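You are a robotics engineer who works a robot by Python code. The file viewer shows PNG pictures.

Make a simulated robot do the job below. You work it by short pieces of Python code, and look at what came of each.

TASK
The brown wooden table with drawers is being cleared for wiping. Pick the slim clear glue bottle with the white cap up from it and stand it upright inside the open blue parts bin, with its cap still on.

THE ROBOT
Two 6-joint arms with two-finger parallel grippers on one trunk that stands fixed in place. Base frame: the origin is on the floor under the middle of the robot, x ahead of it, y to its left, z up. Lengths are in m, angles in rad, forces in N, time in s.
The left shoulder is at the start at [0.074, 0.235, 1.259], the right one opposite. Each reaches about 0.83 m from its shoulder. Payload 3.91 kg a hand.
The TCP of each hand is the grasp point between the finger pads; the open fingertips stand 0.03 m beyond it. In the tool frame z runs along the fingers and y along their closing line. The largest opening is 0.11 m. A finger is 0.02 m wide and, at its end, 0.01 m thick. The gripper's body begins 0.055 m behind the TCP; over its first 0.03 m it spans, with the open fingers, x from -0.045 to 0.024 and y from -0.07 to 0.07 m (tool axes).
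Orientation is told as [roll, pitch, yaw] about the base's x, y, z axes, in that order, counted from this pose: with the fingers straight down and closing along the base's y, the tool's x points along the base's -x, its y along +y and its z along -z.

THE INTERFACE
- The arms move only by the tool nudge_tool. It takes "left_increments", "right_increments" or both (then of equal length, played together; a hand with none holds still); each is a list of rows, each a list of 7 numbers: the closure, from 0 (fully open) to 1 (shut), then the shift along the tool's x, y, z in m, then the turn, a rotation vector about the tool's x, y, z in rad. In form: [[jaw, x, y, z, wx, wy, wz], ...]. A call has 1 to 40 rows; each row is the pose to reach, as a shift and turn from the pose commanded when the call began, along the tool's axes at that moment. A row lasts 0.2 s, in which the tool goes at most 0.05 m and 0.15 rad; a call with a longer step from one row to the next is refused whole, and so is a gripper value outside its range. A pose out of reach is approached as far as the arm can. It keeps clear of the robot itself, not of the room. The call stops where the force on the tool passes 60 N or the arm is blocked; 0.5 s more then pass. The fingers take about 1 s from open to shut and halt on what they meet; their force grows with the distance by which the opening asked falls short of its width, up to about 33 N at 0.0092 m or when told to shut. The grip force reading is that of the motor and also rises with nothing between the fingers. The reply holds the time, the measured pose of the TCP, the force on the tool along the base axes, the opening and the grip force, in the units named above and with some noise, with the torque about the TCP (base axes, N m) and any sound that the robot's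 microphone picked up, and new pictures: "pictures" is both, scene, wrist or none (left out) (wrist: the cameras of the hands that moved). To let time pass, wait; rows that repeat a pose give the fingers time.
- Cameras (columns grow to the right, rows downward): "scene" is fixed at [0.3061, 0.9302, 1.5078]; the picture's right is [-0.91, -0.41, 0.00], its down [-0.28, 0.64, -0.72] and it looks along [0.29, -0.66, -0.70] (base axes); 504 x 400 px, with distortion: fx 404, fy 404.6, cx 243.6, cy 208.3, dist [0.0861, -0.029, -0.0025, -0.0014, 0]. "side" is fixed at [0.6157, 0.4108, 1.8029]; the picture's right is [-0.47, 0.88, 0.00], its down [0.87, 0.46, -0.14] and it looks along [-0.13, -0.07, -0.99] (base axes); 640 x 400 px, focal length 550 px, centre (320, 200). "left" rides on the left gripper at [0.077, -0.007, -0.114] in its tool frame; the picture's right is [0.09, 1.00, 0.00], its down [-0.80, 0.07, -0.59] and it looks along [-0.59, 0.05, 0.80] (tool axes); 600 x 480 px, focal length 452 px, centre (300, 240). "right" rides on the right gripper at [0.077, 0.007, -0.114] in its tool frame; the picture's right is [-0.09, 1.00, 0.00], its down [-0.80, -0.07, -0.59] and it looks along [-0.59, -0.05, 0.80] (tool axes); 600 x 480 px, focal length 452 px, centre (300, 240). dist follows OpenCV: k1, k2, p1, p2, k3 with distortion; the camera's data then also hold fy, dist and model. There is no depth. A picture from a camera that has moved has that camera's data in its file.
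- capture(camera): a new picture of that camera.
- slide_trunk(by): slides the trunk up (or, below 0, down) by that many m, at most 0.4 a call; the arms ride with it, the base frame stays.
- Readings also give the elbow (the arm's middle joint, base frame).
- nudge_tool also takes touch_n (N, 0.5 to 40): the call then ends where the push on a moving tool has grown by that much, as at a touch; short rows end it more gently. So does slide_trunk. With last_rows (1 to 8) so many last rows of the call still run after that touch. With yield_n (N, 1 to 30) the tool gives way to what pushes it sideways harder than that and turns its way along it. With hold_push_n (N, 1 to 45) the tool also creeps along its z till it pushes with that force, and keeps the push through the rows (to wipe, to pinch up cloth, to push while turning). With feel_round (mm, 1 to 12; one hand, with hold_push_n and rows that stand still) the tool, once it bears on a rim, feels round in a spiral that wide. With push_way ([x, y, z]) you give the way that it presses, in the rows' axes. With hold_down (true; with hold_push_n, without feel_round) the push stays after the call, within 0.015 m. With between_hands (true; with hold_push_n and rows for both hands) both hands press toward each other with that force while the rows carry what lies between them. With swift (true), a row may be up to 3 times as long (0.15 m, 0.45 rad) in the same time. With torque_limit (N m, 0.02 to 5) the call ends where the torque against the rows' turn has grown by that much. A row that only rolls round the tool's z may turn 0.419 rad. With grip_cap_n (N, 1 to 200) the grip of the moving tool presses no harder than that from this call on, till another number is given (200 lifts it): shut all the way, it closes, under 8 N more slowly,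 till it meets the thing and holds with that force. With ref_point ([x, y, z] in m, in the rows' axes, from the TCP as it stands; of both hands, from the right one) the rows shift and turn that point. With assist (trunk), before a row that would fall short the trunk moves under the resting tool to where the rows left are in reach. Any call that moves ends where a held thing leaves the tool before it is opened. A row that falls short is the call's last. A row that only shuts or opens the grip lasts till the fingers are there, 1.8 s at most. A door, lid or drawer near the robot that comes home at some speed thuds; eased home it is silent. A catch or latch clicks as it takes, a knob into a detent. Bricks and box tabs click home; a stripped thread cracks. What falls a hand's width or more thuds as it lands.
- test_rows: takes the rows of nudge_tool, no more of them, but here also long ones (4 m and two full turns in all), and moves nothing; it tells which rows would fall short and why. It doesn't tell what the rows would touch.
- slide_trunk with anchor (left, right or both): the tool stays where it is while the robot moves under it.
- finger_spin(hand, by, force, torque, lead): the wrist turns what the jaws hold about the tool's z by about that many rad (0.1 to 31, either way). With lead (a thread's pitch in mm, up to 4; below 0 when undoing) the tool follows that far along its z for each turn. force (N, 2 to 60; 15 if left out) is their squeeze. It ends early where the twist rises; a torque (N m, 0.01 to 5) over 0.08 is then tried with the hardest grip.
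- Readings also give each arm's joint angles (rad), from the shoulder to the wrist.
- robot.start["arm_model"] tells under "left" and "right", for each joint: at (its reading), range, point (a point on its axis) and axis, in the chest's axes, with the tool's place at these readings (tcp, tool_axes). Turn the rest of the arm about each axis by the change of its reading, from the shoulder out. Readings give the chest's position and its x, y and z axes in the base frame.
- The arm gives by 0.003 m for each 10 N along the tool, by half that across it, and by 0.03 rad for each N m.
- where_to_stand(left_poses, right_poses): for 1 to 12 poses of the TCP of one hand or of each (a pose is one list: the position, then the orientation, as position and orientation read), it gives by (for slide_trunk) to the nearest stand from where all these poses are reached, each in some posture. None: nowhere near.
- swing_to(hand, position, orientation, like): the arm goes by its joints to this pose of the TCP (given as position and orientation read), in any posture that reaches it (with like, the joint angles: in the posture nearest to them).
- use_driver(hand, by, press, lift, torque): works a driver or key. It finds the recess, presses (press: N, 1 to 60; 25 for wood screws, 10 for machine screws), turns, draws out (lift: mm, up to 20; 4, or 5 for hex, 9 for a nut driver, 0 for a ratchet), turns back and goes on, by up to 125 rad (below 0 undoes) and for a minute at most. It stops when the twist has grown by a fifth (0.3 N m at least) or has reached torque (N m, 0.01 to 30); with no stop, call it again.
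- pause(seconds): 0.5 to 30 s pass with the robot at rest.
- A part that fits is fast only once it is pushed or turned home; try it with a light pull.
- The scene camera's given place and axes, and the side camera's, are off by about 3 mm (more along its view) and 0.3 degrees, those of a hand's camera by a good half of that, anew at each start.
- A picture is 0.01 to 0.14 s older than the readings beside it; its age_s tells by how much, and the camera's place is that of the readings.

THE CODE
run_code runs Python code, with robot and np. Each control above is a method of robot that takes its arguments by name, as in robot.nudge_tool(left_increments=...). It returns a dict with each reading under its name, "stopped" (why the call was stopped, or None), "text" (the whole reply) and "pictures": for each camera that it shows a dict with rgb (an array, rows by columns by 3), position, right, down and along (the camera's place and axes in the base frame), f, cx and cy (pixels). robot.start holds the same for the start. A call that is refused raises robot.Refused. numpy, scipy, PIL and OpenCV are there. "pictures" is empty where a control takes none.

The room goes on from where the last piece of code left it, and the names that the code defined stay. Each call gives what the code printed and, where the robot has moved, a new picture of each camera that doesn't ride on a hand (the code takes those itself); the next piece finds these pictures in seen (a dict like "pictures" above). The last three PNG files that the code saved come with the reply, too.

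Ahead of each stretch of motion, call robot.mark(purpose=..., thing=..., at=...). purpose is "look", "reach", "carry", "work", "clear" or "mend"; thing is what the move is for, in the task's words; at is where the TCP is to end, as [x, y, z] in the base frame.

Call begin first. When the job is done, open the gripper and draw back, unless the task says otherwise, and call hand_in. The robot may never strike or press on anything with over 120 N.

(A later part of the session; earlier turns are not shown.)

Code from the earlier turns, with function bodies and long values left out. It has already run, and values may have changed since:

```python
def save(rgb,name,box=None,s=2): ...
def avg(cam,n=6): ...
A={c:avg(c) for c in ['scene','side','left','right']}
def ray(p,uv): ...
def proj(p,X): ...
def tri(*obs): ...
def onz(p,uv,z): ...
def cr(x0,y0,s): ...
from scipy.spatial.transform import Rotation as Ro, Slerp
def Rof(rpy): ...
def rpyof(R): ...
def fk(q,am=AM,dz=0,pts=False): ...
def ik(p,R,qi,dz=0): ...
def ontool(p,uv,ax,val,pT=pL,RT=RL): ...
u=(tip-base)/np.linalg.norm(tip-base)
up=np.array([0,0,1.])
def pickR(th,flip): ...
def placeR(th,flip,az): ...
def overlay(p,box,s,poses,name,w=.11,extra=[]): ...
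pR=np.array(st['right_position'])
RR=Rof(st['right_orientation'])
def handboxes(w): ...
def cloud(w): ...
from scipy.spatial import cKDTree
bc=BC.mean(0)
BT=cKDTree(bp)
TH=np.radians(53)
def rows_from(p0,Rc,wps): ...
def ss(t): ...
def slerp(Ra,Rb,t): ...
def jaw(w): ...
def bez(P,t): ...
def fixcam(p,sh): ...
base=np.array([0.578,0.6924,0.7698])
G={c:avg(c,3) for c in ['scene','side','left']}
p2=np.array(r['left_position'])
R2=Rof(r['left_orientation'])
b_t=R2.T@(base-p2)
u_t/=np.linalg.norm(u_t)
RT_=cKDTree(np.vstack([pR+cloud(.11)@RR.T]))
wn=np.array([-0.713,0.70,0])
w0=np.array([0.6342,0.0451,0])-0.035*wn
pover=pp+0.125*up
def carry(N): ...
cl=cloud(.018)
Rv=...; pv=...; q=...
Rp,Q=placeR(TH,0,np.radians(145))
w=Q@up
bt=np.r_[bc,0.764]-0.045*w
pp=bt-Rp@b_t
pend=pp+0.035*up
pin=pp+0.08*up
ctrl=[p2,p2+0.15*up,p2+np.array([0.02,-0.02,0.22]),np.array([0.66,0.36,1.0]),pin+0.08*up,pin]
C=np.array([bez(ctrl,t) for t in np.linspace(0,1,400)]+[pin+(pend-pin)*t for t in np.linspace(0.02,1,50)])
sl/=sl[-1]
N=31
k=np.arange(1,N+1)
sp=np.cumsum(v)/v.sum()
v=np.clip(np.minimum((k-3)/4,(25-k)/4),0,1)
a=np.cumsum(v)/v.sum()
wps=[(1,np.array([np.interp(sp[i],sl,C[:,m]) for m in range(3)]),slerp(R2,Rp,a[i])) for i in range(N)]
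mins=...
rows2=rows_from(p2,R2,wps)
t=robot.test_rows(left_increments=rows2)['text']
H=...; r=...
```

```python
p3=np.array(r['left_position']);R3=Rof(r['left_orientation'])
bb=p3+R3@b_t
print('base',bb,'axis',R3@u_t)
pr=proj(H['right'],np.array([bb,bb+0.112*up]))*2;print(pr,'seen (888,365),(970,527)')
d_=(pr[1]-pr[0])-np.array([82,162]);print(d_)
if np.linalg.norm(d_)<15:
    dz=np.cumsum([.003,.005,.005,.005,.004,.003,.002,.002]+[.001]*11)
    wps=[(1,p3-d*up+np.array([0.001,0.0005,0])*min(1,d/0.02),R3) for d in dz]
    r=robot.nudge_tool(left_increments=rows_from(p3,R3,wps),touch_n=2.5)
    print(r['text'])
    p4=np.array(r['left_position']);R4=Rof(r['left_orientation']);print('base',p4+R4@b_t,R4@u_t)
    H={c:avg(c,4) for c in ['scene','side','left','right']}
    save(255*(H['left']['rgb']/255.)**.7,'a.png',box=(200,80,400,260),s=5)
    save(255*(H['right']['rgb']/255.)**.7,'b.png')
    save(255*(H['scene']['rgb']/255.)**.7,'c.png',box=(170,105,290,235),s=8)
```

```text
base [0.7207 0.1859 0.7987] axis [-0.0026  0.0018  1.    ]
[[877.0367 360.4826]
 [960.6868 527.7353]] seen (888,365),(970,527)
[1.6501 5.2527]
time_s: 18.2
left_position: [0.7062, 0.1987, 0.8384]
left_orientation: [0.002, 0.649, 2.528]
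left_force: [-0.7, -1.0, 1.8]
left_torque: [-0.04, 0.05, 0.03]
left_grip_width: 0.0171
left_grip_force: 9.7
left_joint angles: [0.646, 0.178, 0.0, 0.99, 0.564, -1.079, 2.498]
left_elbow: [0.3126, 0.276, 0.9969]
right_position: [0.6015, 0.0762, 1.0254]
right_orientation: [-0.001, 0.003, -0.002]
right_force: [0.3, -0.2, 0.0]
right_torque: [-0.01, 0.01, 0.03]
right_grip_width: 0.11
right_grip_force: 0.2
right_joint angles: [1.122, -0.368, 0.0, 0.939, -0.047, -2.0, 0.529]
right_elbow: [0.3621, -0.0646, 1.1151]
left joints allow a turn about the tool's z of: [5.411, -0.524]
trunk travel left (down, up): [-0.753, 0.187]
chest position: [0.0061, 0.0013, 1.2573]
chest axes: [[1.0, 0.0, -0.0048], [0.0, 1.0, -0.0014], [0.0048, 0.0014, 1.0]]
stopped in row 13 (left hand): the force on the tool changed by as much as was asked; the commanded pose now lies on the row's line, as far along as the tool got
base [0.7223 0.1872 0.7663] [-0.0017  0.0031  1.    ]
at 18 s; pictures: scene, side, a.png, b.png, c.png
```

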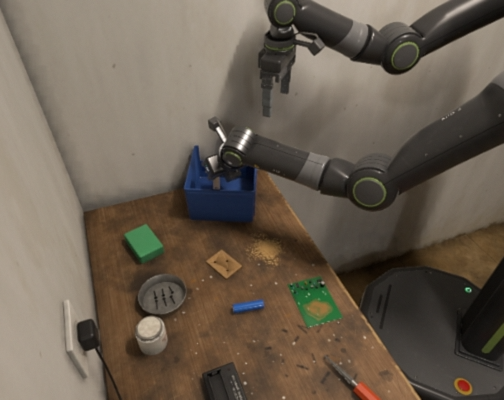

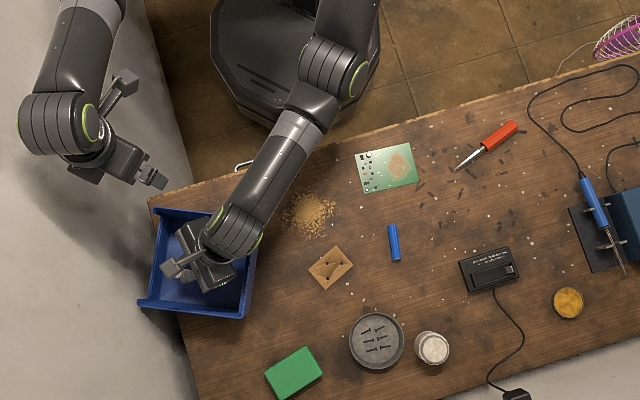

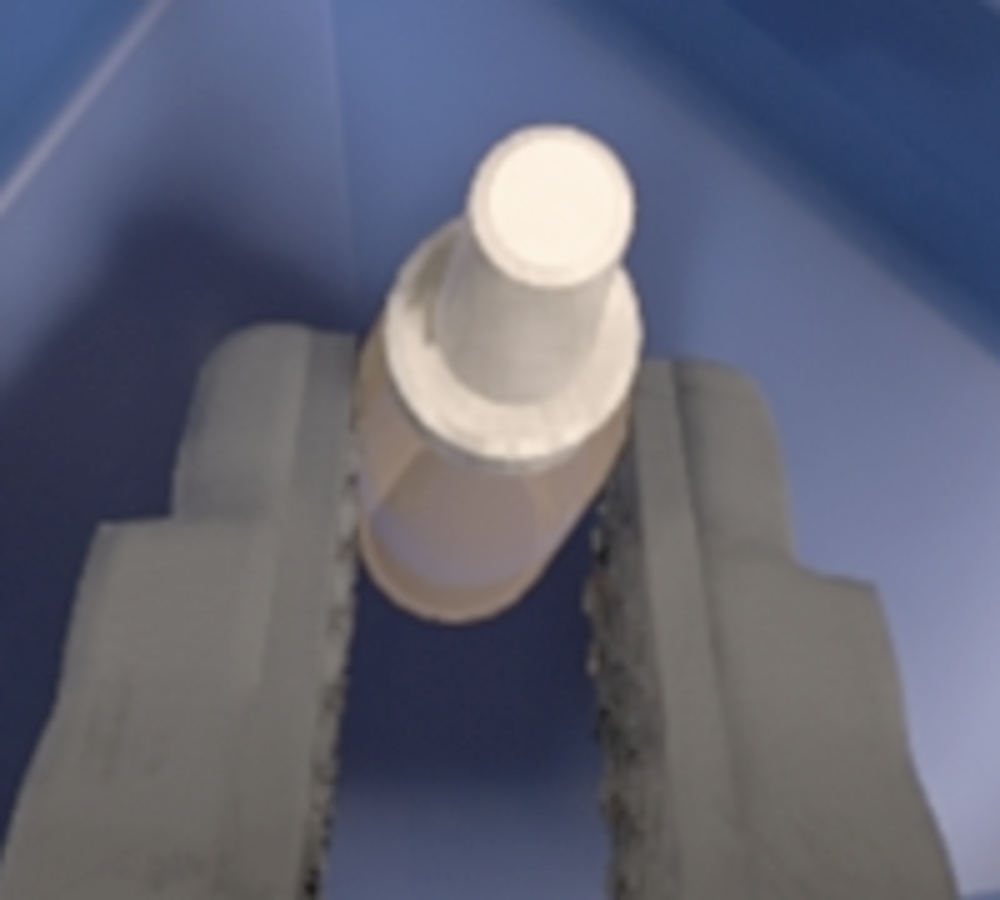

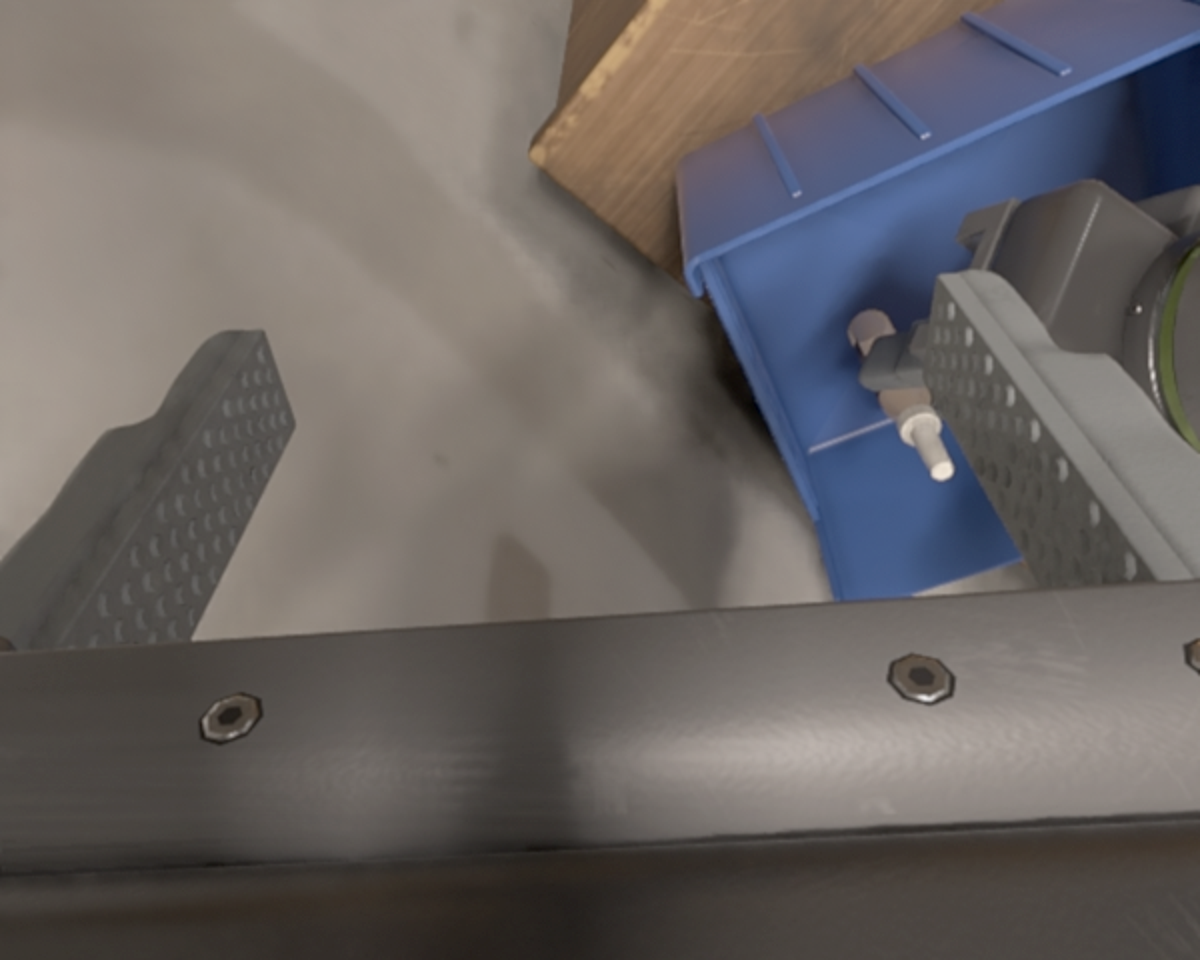

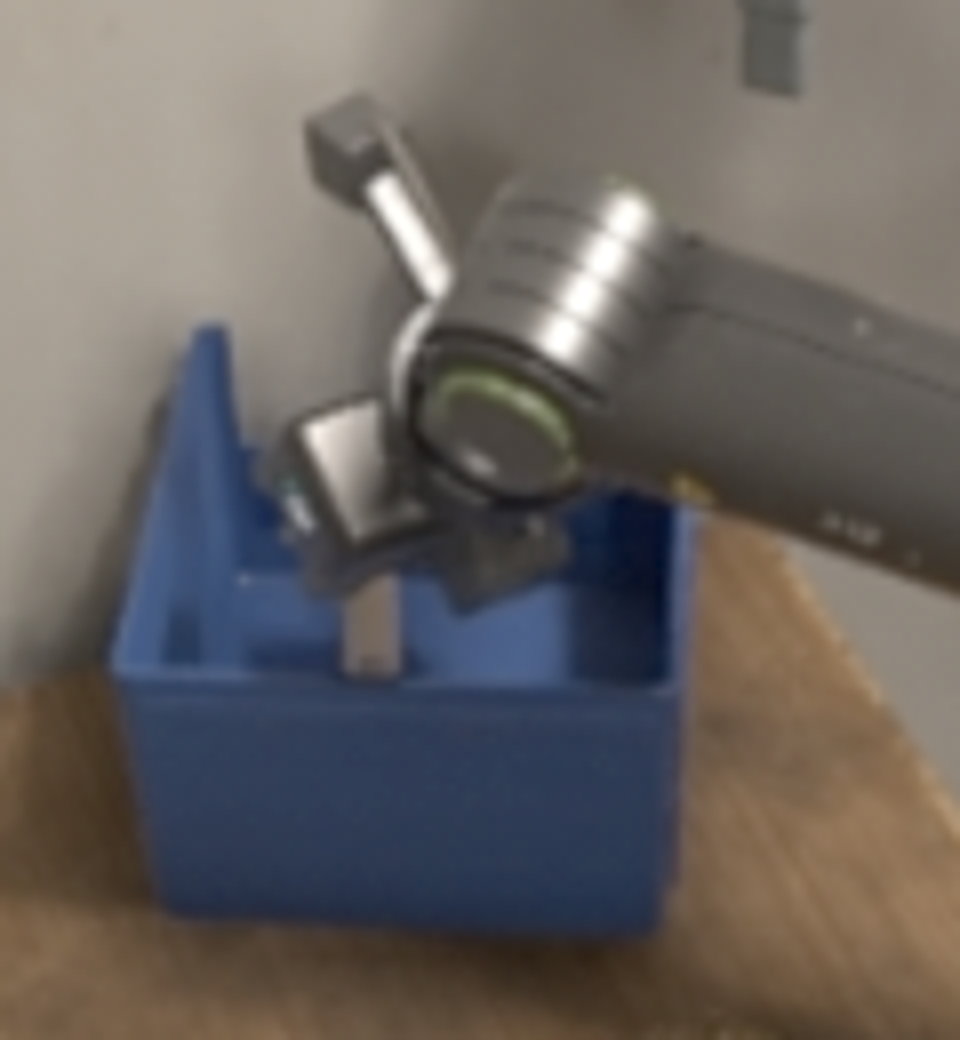

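```python
pout=np.array([0.62,0.32,0.975])
N=11
ctrl=[p4,p4+0.07*up+0.025*w,p4+0.12*up+0.06*w,pout]
wout=[(jaw(0.048),bez(ctrl,ss(i/N)),R4) for i in range(1,N+1)]
c2=cloud(.048);bb=p4+R4@b_t;BO=cKDTree(np.array([bb+up*t for t in np.linspace(0,.112,50)]))
q=np.array(r['left_joint angles'])
for j,p,R in wout:
    W=p+c2@R.T;q,e=ik(p,R,q);J=fk(q,pts=True)[2];fa=np.array([J[3]+(J[5]-J[3])*t for t in np.linspace(0,1,20)])
    print(p,'bin %.3f bottle %.3f right %.3f forearm axis %.3f'%(BT.query(W)[0].min(),BO.query(W)[0].min()-.009,RT_.query(W)[0].min(),RT_.query(fa)[0].min()),round(e,4))
robot.mark(purpose='clear',thing='slim clear glue bottle with the white cap',at=pout.tolist())
r=robot.nudge_tool(left_increments=[[jaw(0.024),0,0,0,0,0,0],[jaw(0.048),0,0,0,0,0,0]])
print(r['text'])
H={c:avg(c,2) for c in ['left','right']}
save(255*(H['left']['rgb']/255.)**.7,'a.png')
save(255*(H['right']['rgb']/255.)**.7,'b.png')
```

```text
[0.7048 0.1997 0.8433] bin 0.020 bottle 0.015 right 0.064 forearm axis 0.121 0.0
[0.7007 0.2026 0.8562] bin 0.024 bottle 0.015 right 0.059 forearm axis 0.122 0.0
[0.6942 0.2075 0.8747] bin 0.029 bottle 0.016 right 0.052 forearm axis 0.126 0.0
[0.6855 0.2148 0.8957] bin 0.036 bottle 0.021 right 0.051 forearm axis 0.134 0.0
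[0.6751 0.2254 0.9168] bin 0.050 bottle 0.036 right 0.053 forearm axis 0.144 0.0
[0.6633 0.2399 0.9359] bin 0.051 bottle 0.059 right 0.060 forearm axis 0.160 0.0
[0.6511 0.2581 0.9513] bin 0.053 bottle 0.083 right 0.074 forearm axis 0.181 0.0
[0.6395 0.2787 0.9626] bin 0.063 bottle 0.107 right 0.094 forearm axis 0.205 0.0
[0.6295 0.2988 0.9699] bin 0.070 bottle 0.127 right 0.114 forearm axis 0.228 0.0
[0.6226 0.314  0.9738] bin 0.074 bottle 0.142 right 0.129 forearm axis 0.245 0.0
[0.62  0.32  0.975] bin 0.076 bottle 0.147 right 0.136 forearm axis 0.251 0.0
time_s: 19.4
left_position: [0.7065, 0.1986, 0.8381]
left_orientation: [0.006, 0.647, 2.531]
left_force: [-0.4, 0.2, 0.0]
left_mean force: [-0.33, -0.08, 0.5]
left_torque: [-0.01, 0.01, -0.01]
left_grip_width: 0.0481
left_grip_force: 0.1
left_joint angles: [0.648, 0.18, 0.0, 0.986, 0.567, -1.08, 2.498]
left_elbow: [0.3173, 0.2752, 1.0014]
right_position: [0.6016, 0.0762, 1.0254]
right_orientation: [-0.001, 0.003, -0.002]
right_force: [-0.7, 0.2, -0.7]
right_mean force: [0.29, -0.08, -0.14]
right_torque: [0.0, -0.01, 0.04]
right_grip_width: 0.11
right_grip_force: 0.0
right_joint angles: [1.122, -0.368, 0.0, 0.941, -0.049, -2.0, 0.529]
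right_elbow: [0.3621, -0.0646, 1.1151]
left joints allow a turn about the tool's z of: [5.411, -0.524]
trunk travel left (down, up): [-0.753, 0.187]
chest position: [0.0064, 0.0014, 1.2573]
chest axes: [[1.0, 0.0, -0.0051], [0.0, 1.0, -0.0015], [0.0051, 0.0015, 1.0]]
at 19 s; pictures: scene, side, a.png, b.png
```

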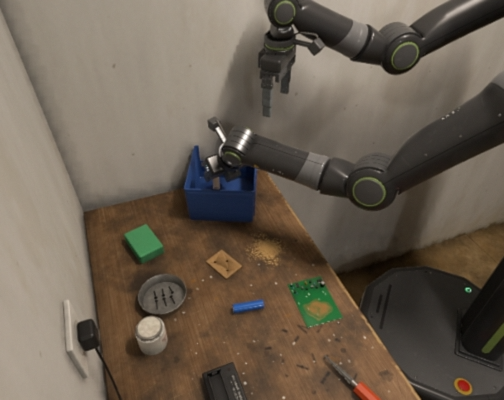

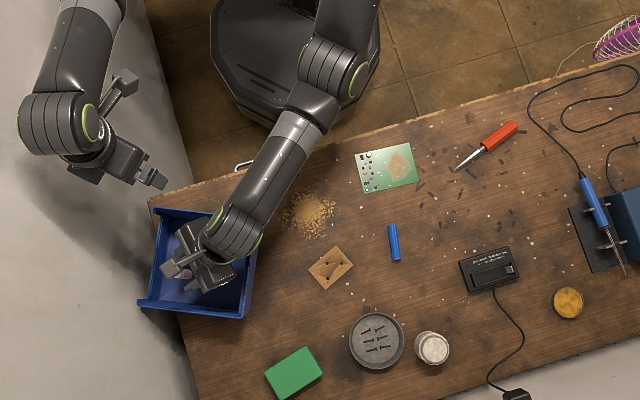

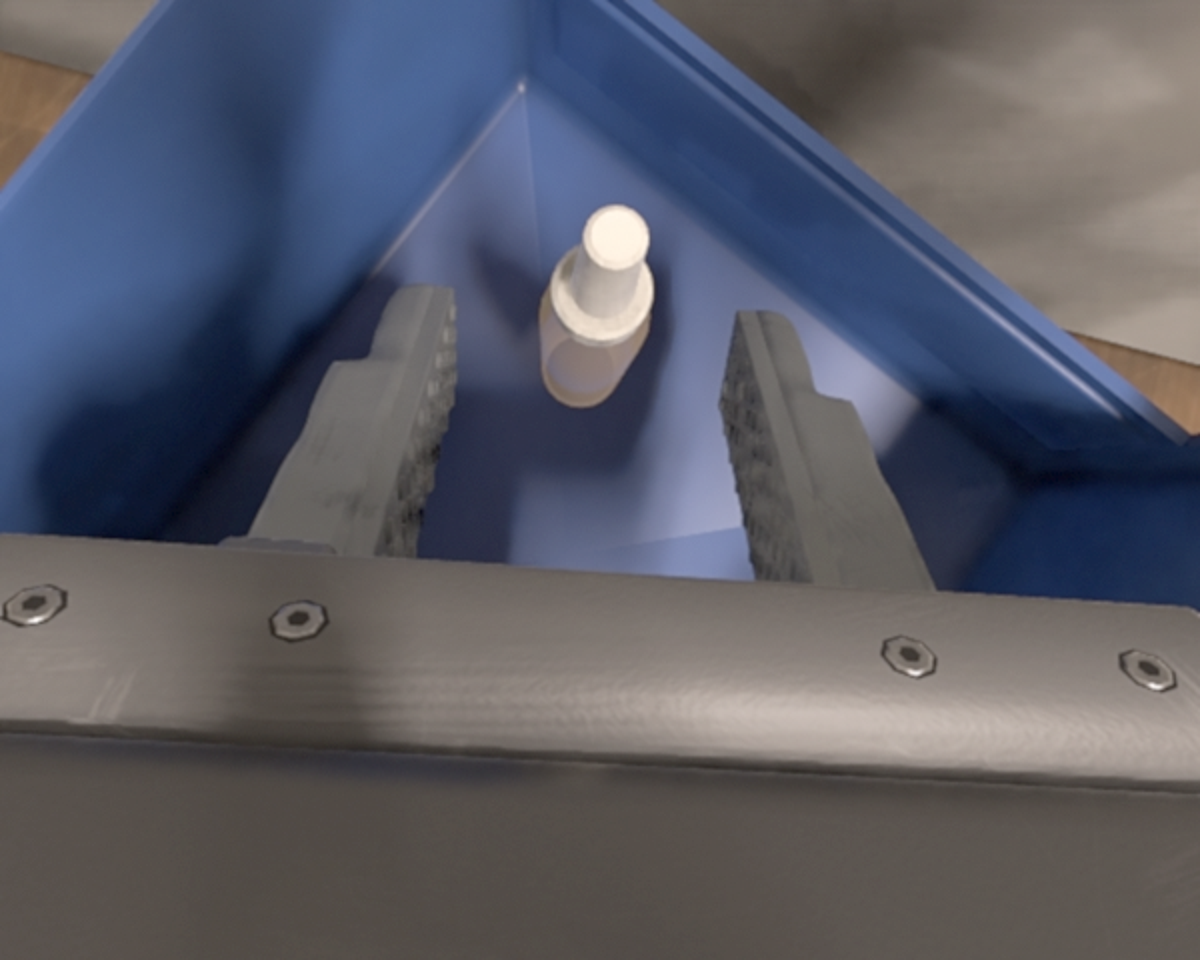

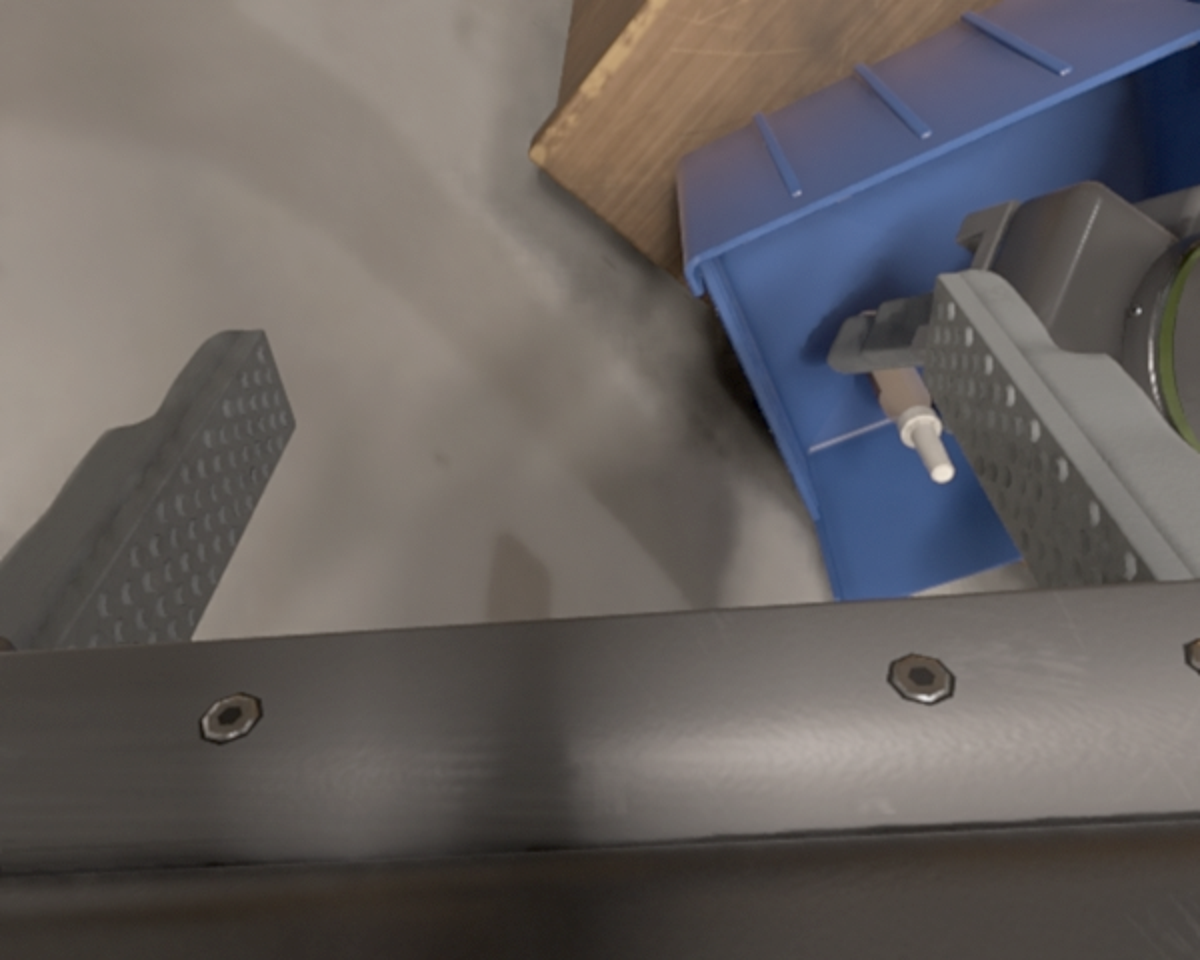

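```python
wo=[(jaw(0.048)*(1-ss((i-3)/6)),p,R) for i,(j,p,R) in enumerate(wout)]
robot.mark(purpose='clear',thing='slim clear glue bottle with the white cap',at=pout.tolist())
r=robot.nudge_tool(left_increments=rows_from(p4,R4,wo))
print(r['text'])
F={c:avg(c,4) for c in ['scene','side','right']}
save(255*(F['scene']['rgb']/255.)**.7,'a.png',box=(160,105,300,235),s=7)
save(255*(F['right']['rgb']/255.)**.7,'b.png')
save(np.vstack([A['side']['rgb'],F['side']['rgb']]),'c.png',s=1.7)
```

```text
time_s: 22.1
left_position: [0.6188, 0.3203, 0.9758]
left_orientation: [-0.005, 0.646, 2.525]
left_force: [-1.4, 0.2, -0.6]
left_torque: [-0.01, -0.02, 0.04]
left_grip_width: 0.1098
left_grip_force: 0.0
left_joint angles: [0.475, 0.567, 0.0, 1.607, 0.876, -1.468, 2.73]
left_elbow: [0.2575, 0.4113, 1.0075]
right_position: [0.6016, 0.0761, 1.0254]
right_orientation: [-0.001, 0.003, -0.002]
right_force: [0.7, -0.7, 1.2]
right_torque: [-0.01, -0.01, 0.02]
right_grip_width: 0.11
right_grip_force: 0.1
right_joint angles: [1.121, -0.367, 0.0, 0.941, -0.047, -2.0, 0.527]
right_elbow: [0.3627, -0.0628, 1.1141]
left joints allow a turn about the tool's z of: [5.585, -0.175]
trunk travel left (down, up): [-0.753, 0.187]
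chest position: [0.0057, 0.0033, 1.2585]
chest axes: [[1.0, 0.0, -0.0046], [0.0, 1.0, -0.0021], [0.0046, 0.0021, 1.0]]
at 22 s; pictures: scene, side, a.png, b.png, c.png
```

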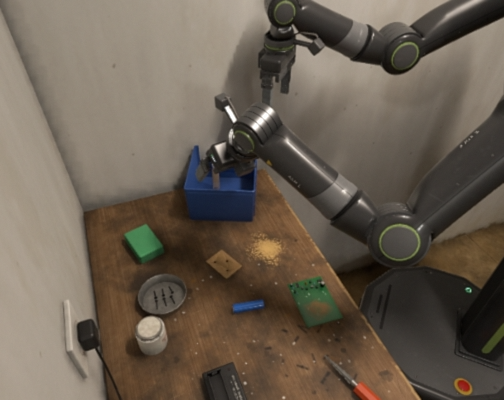

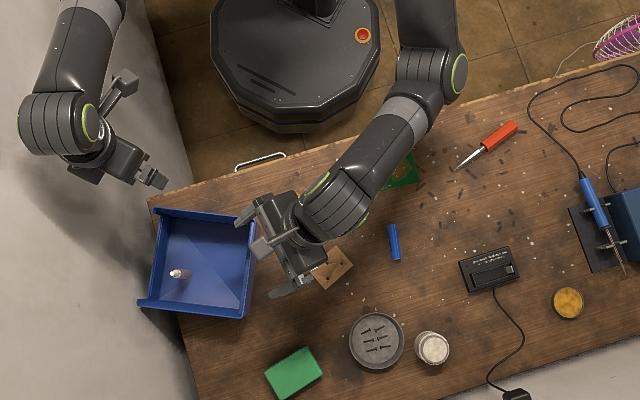

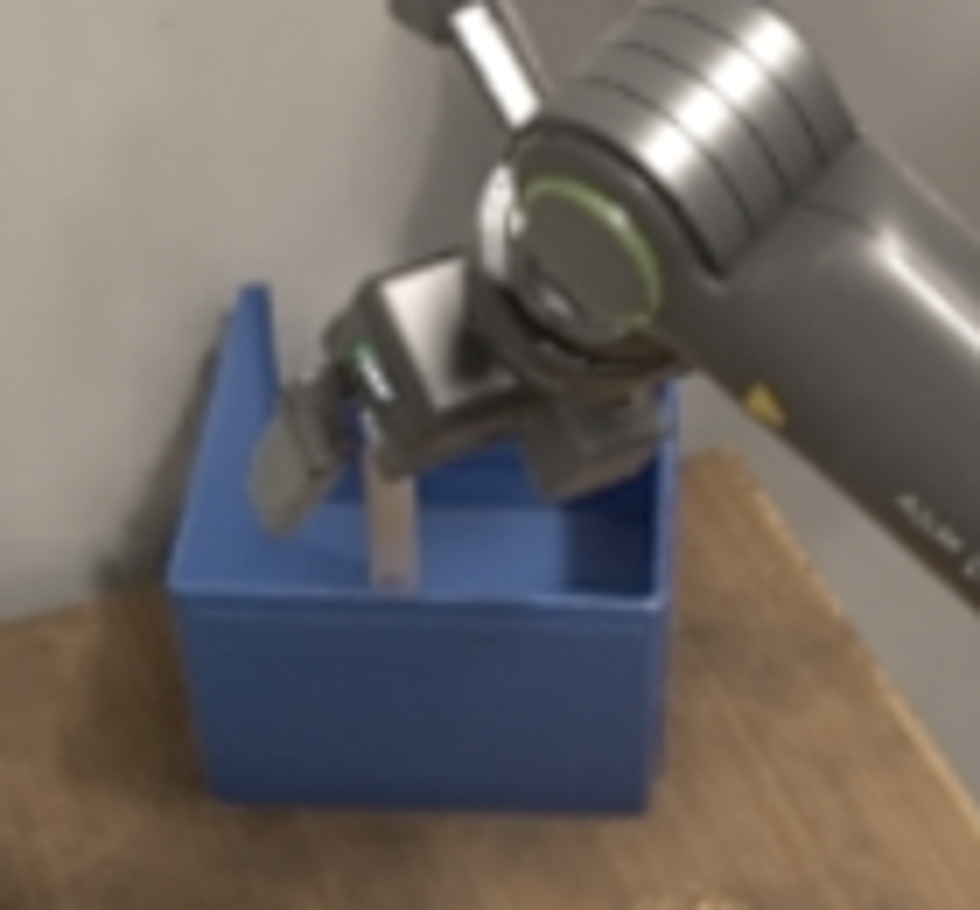

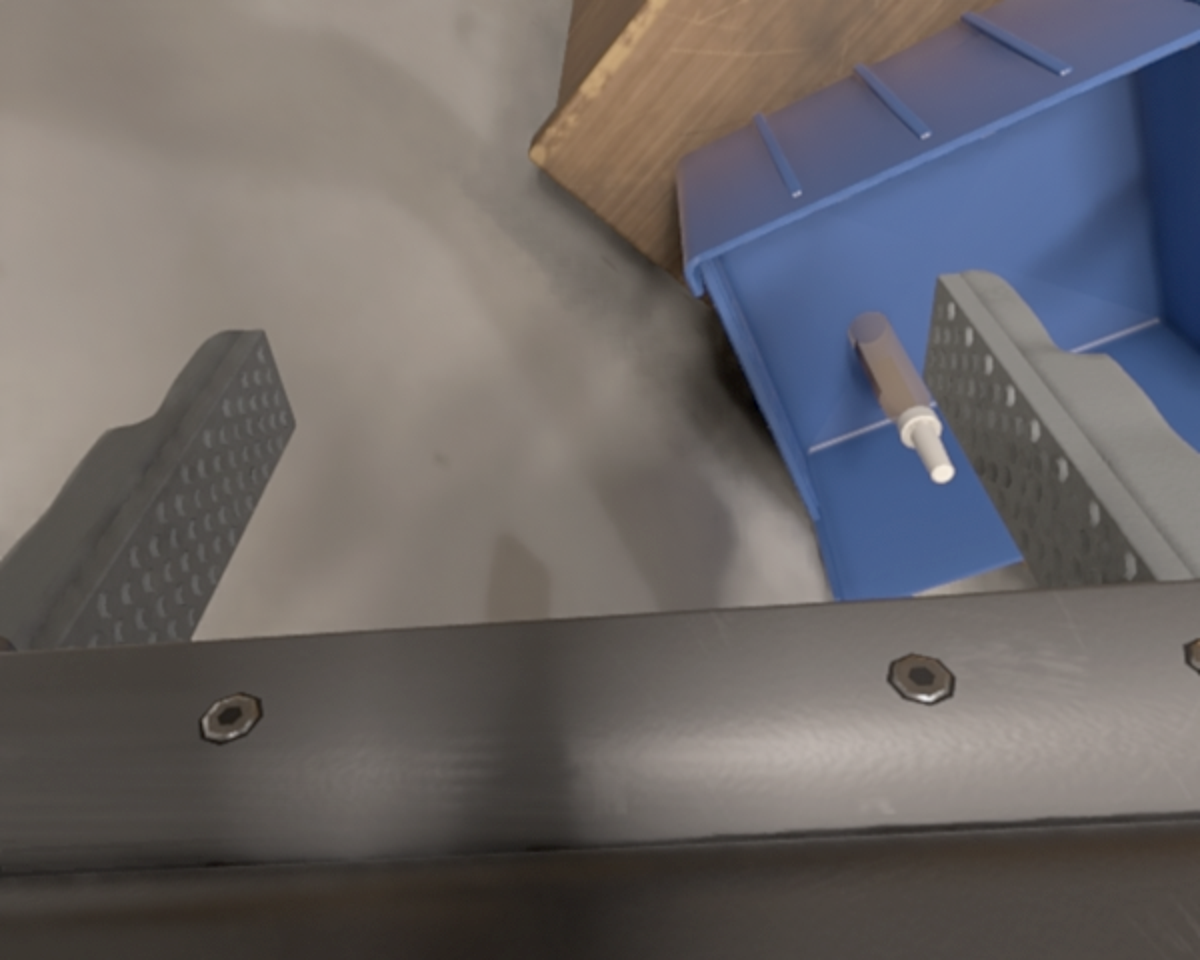

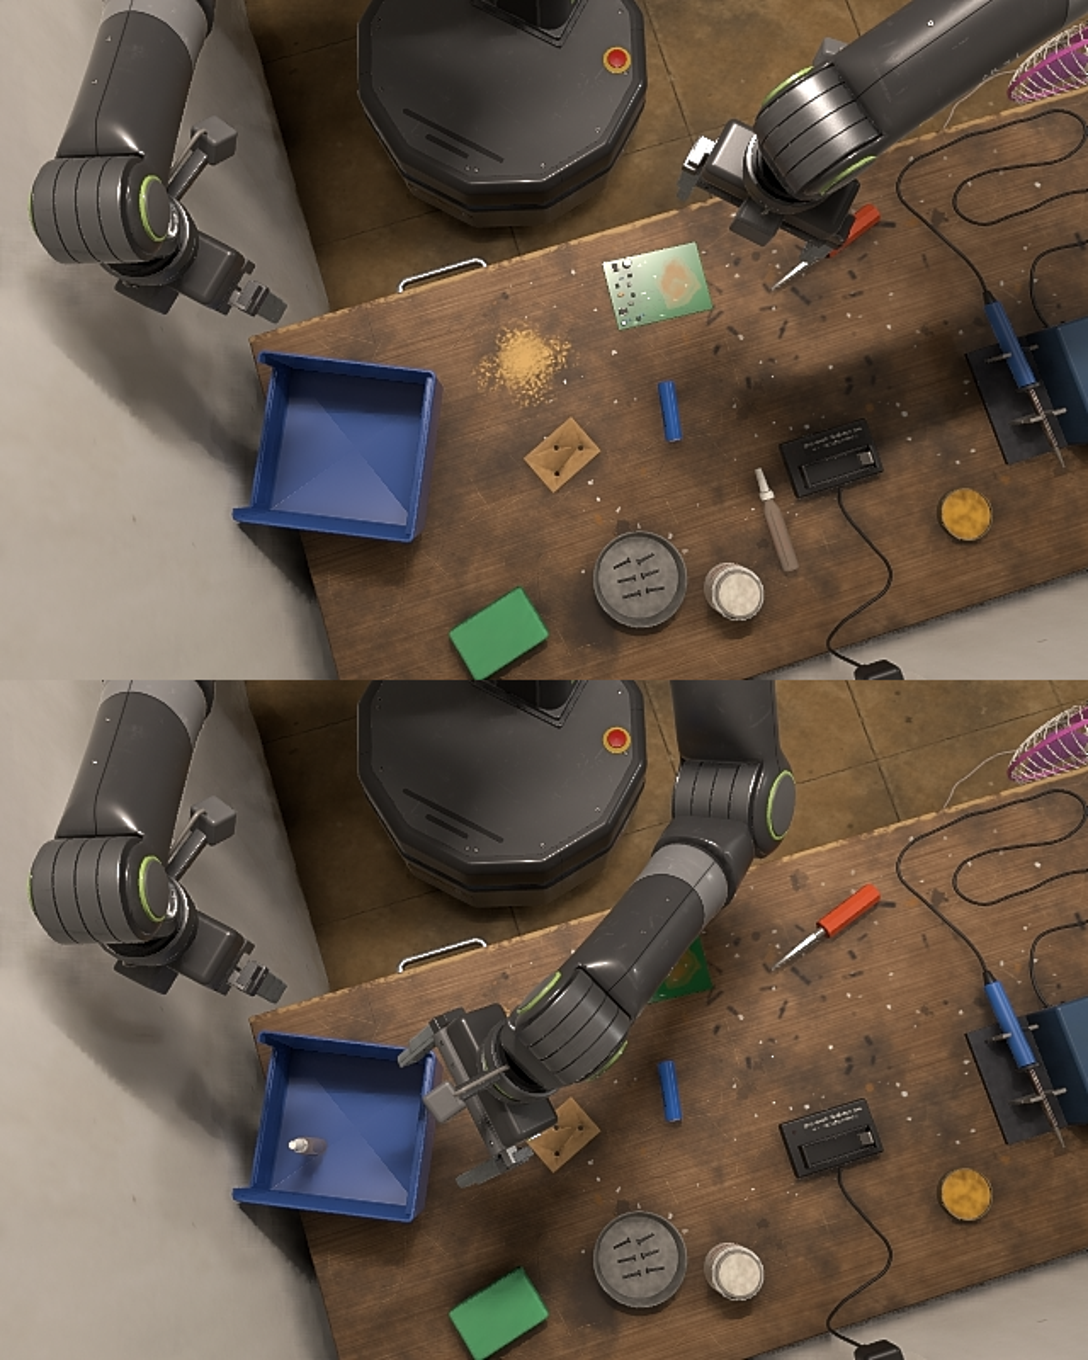

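Request:
hand_in()

```text
Handed in.
```

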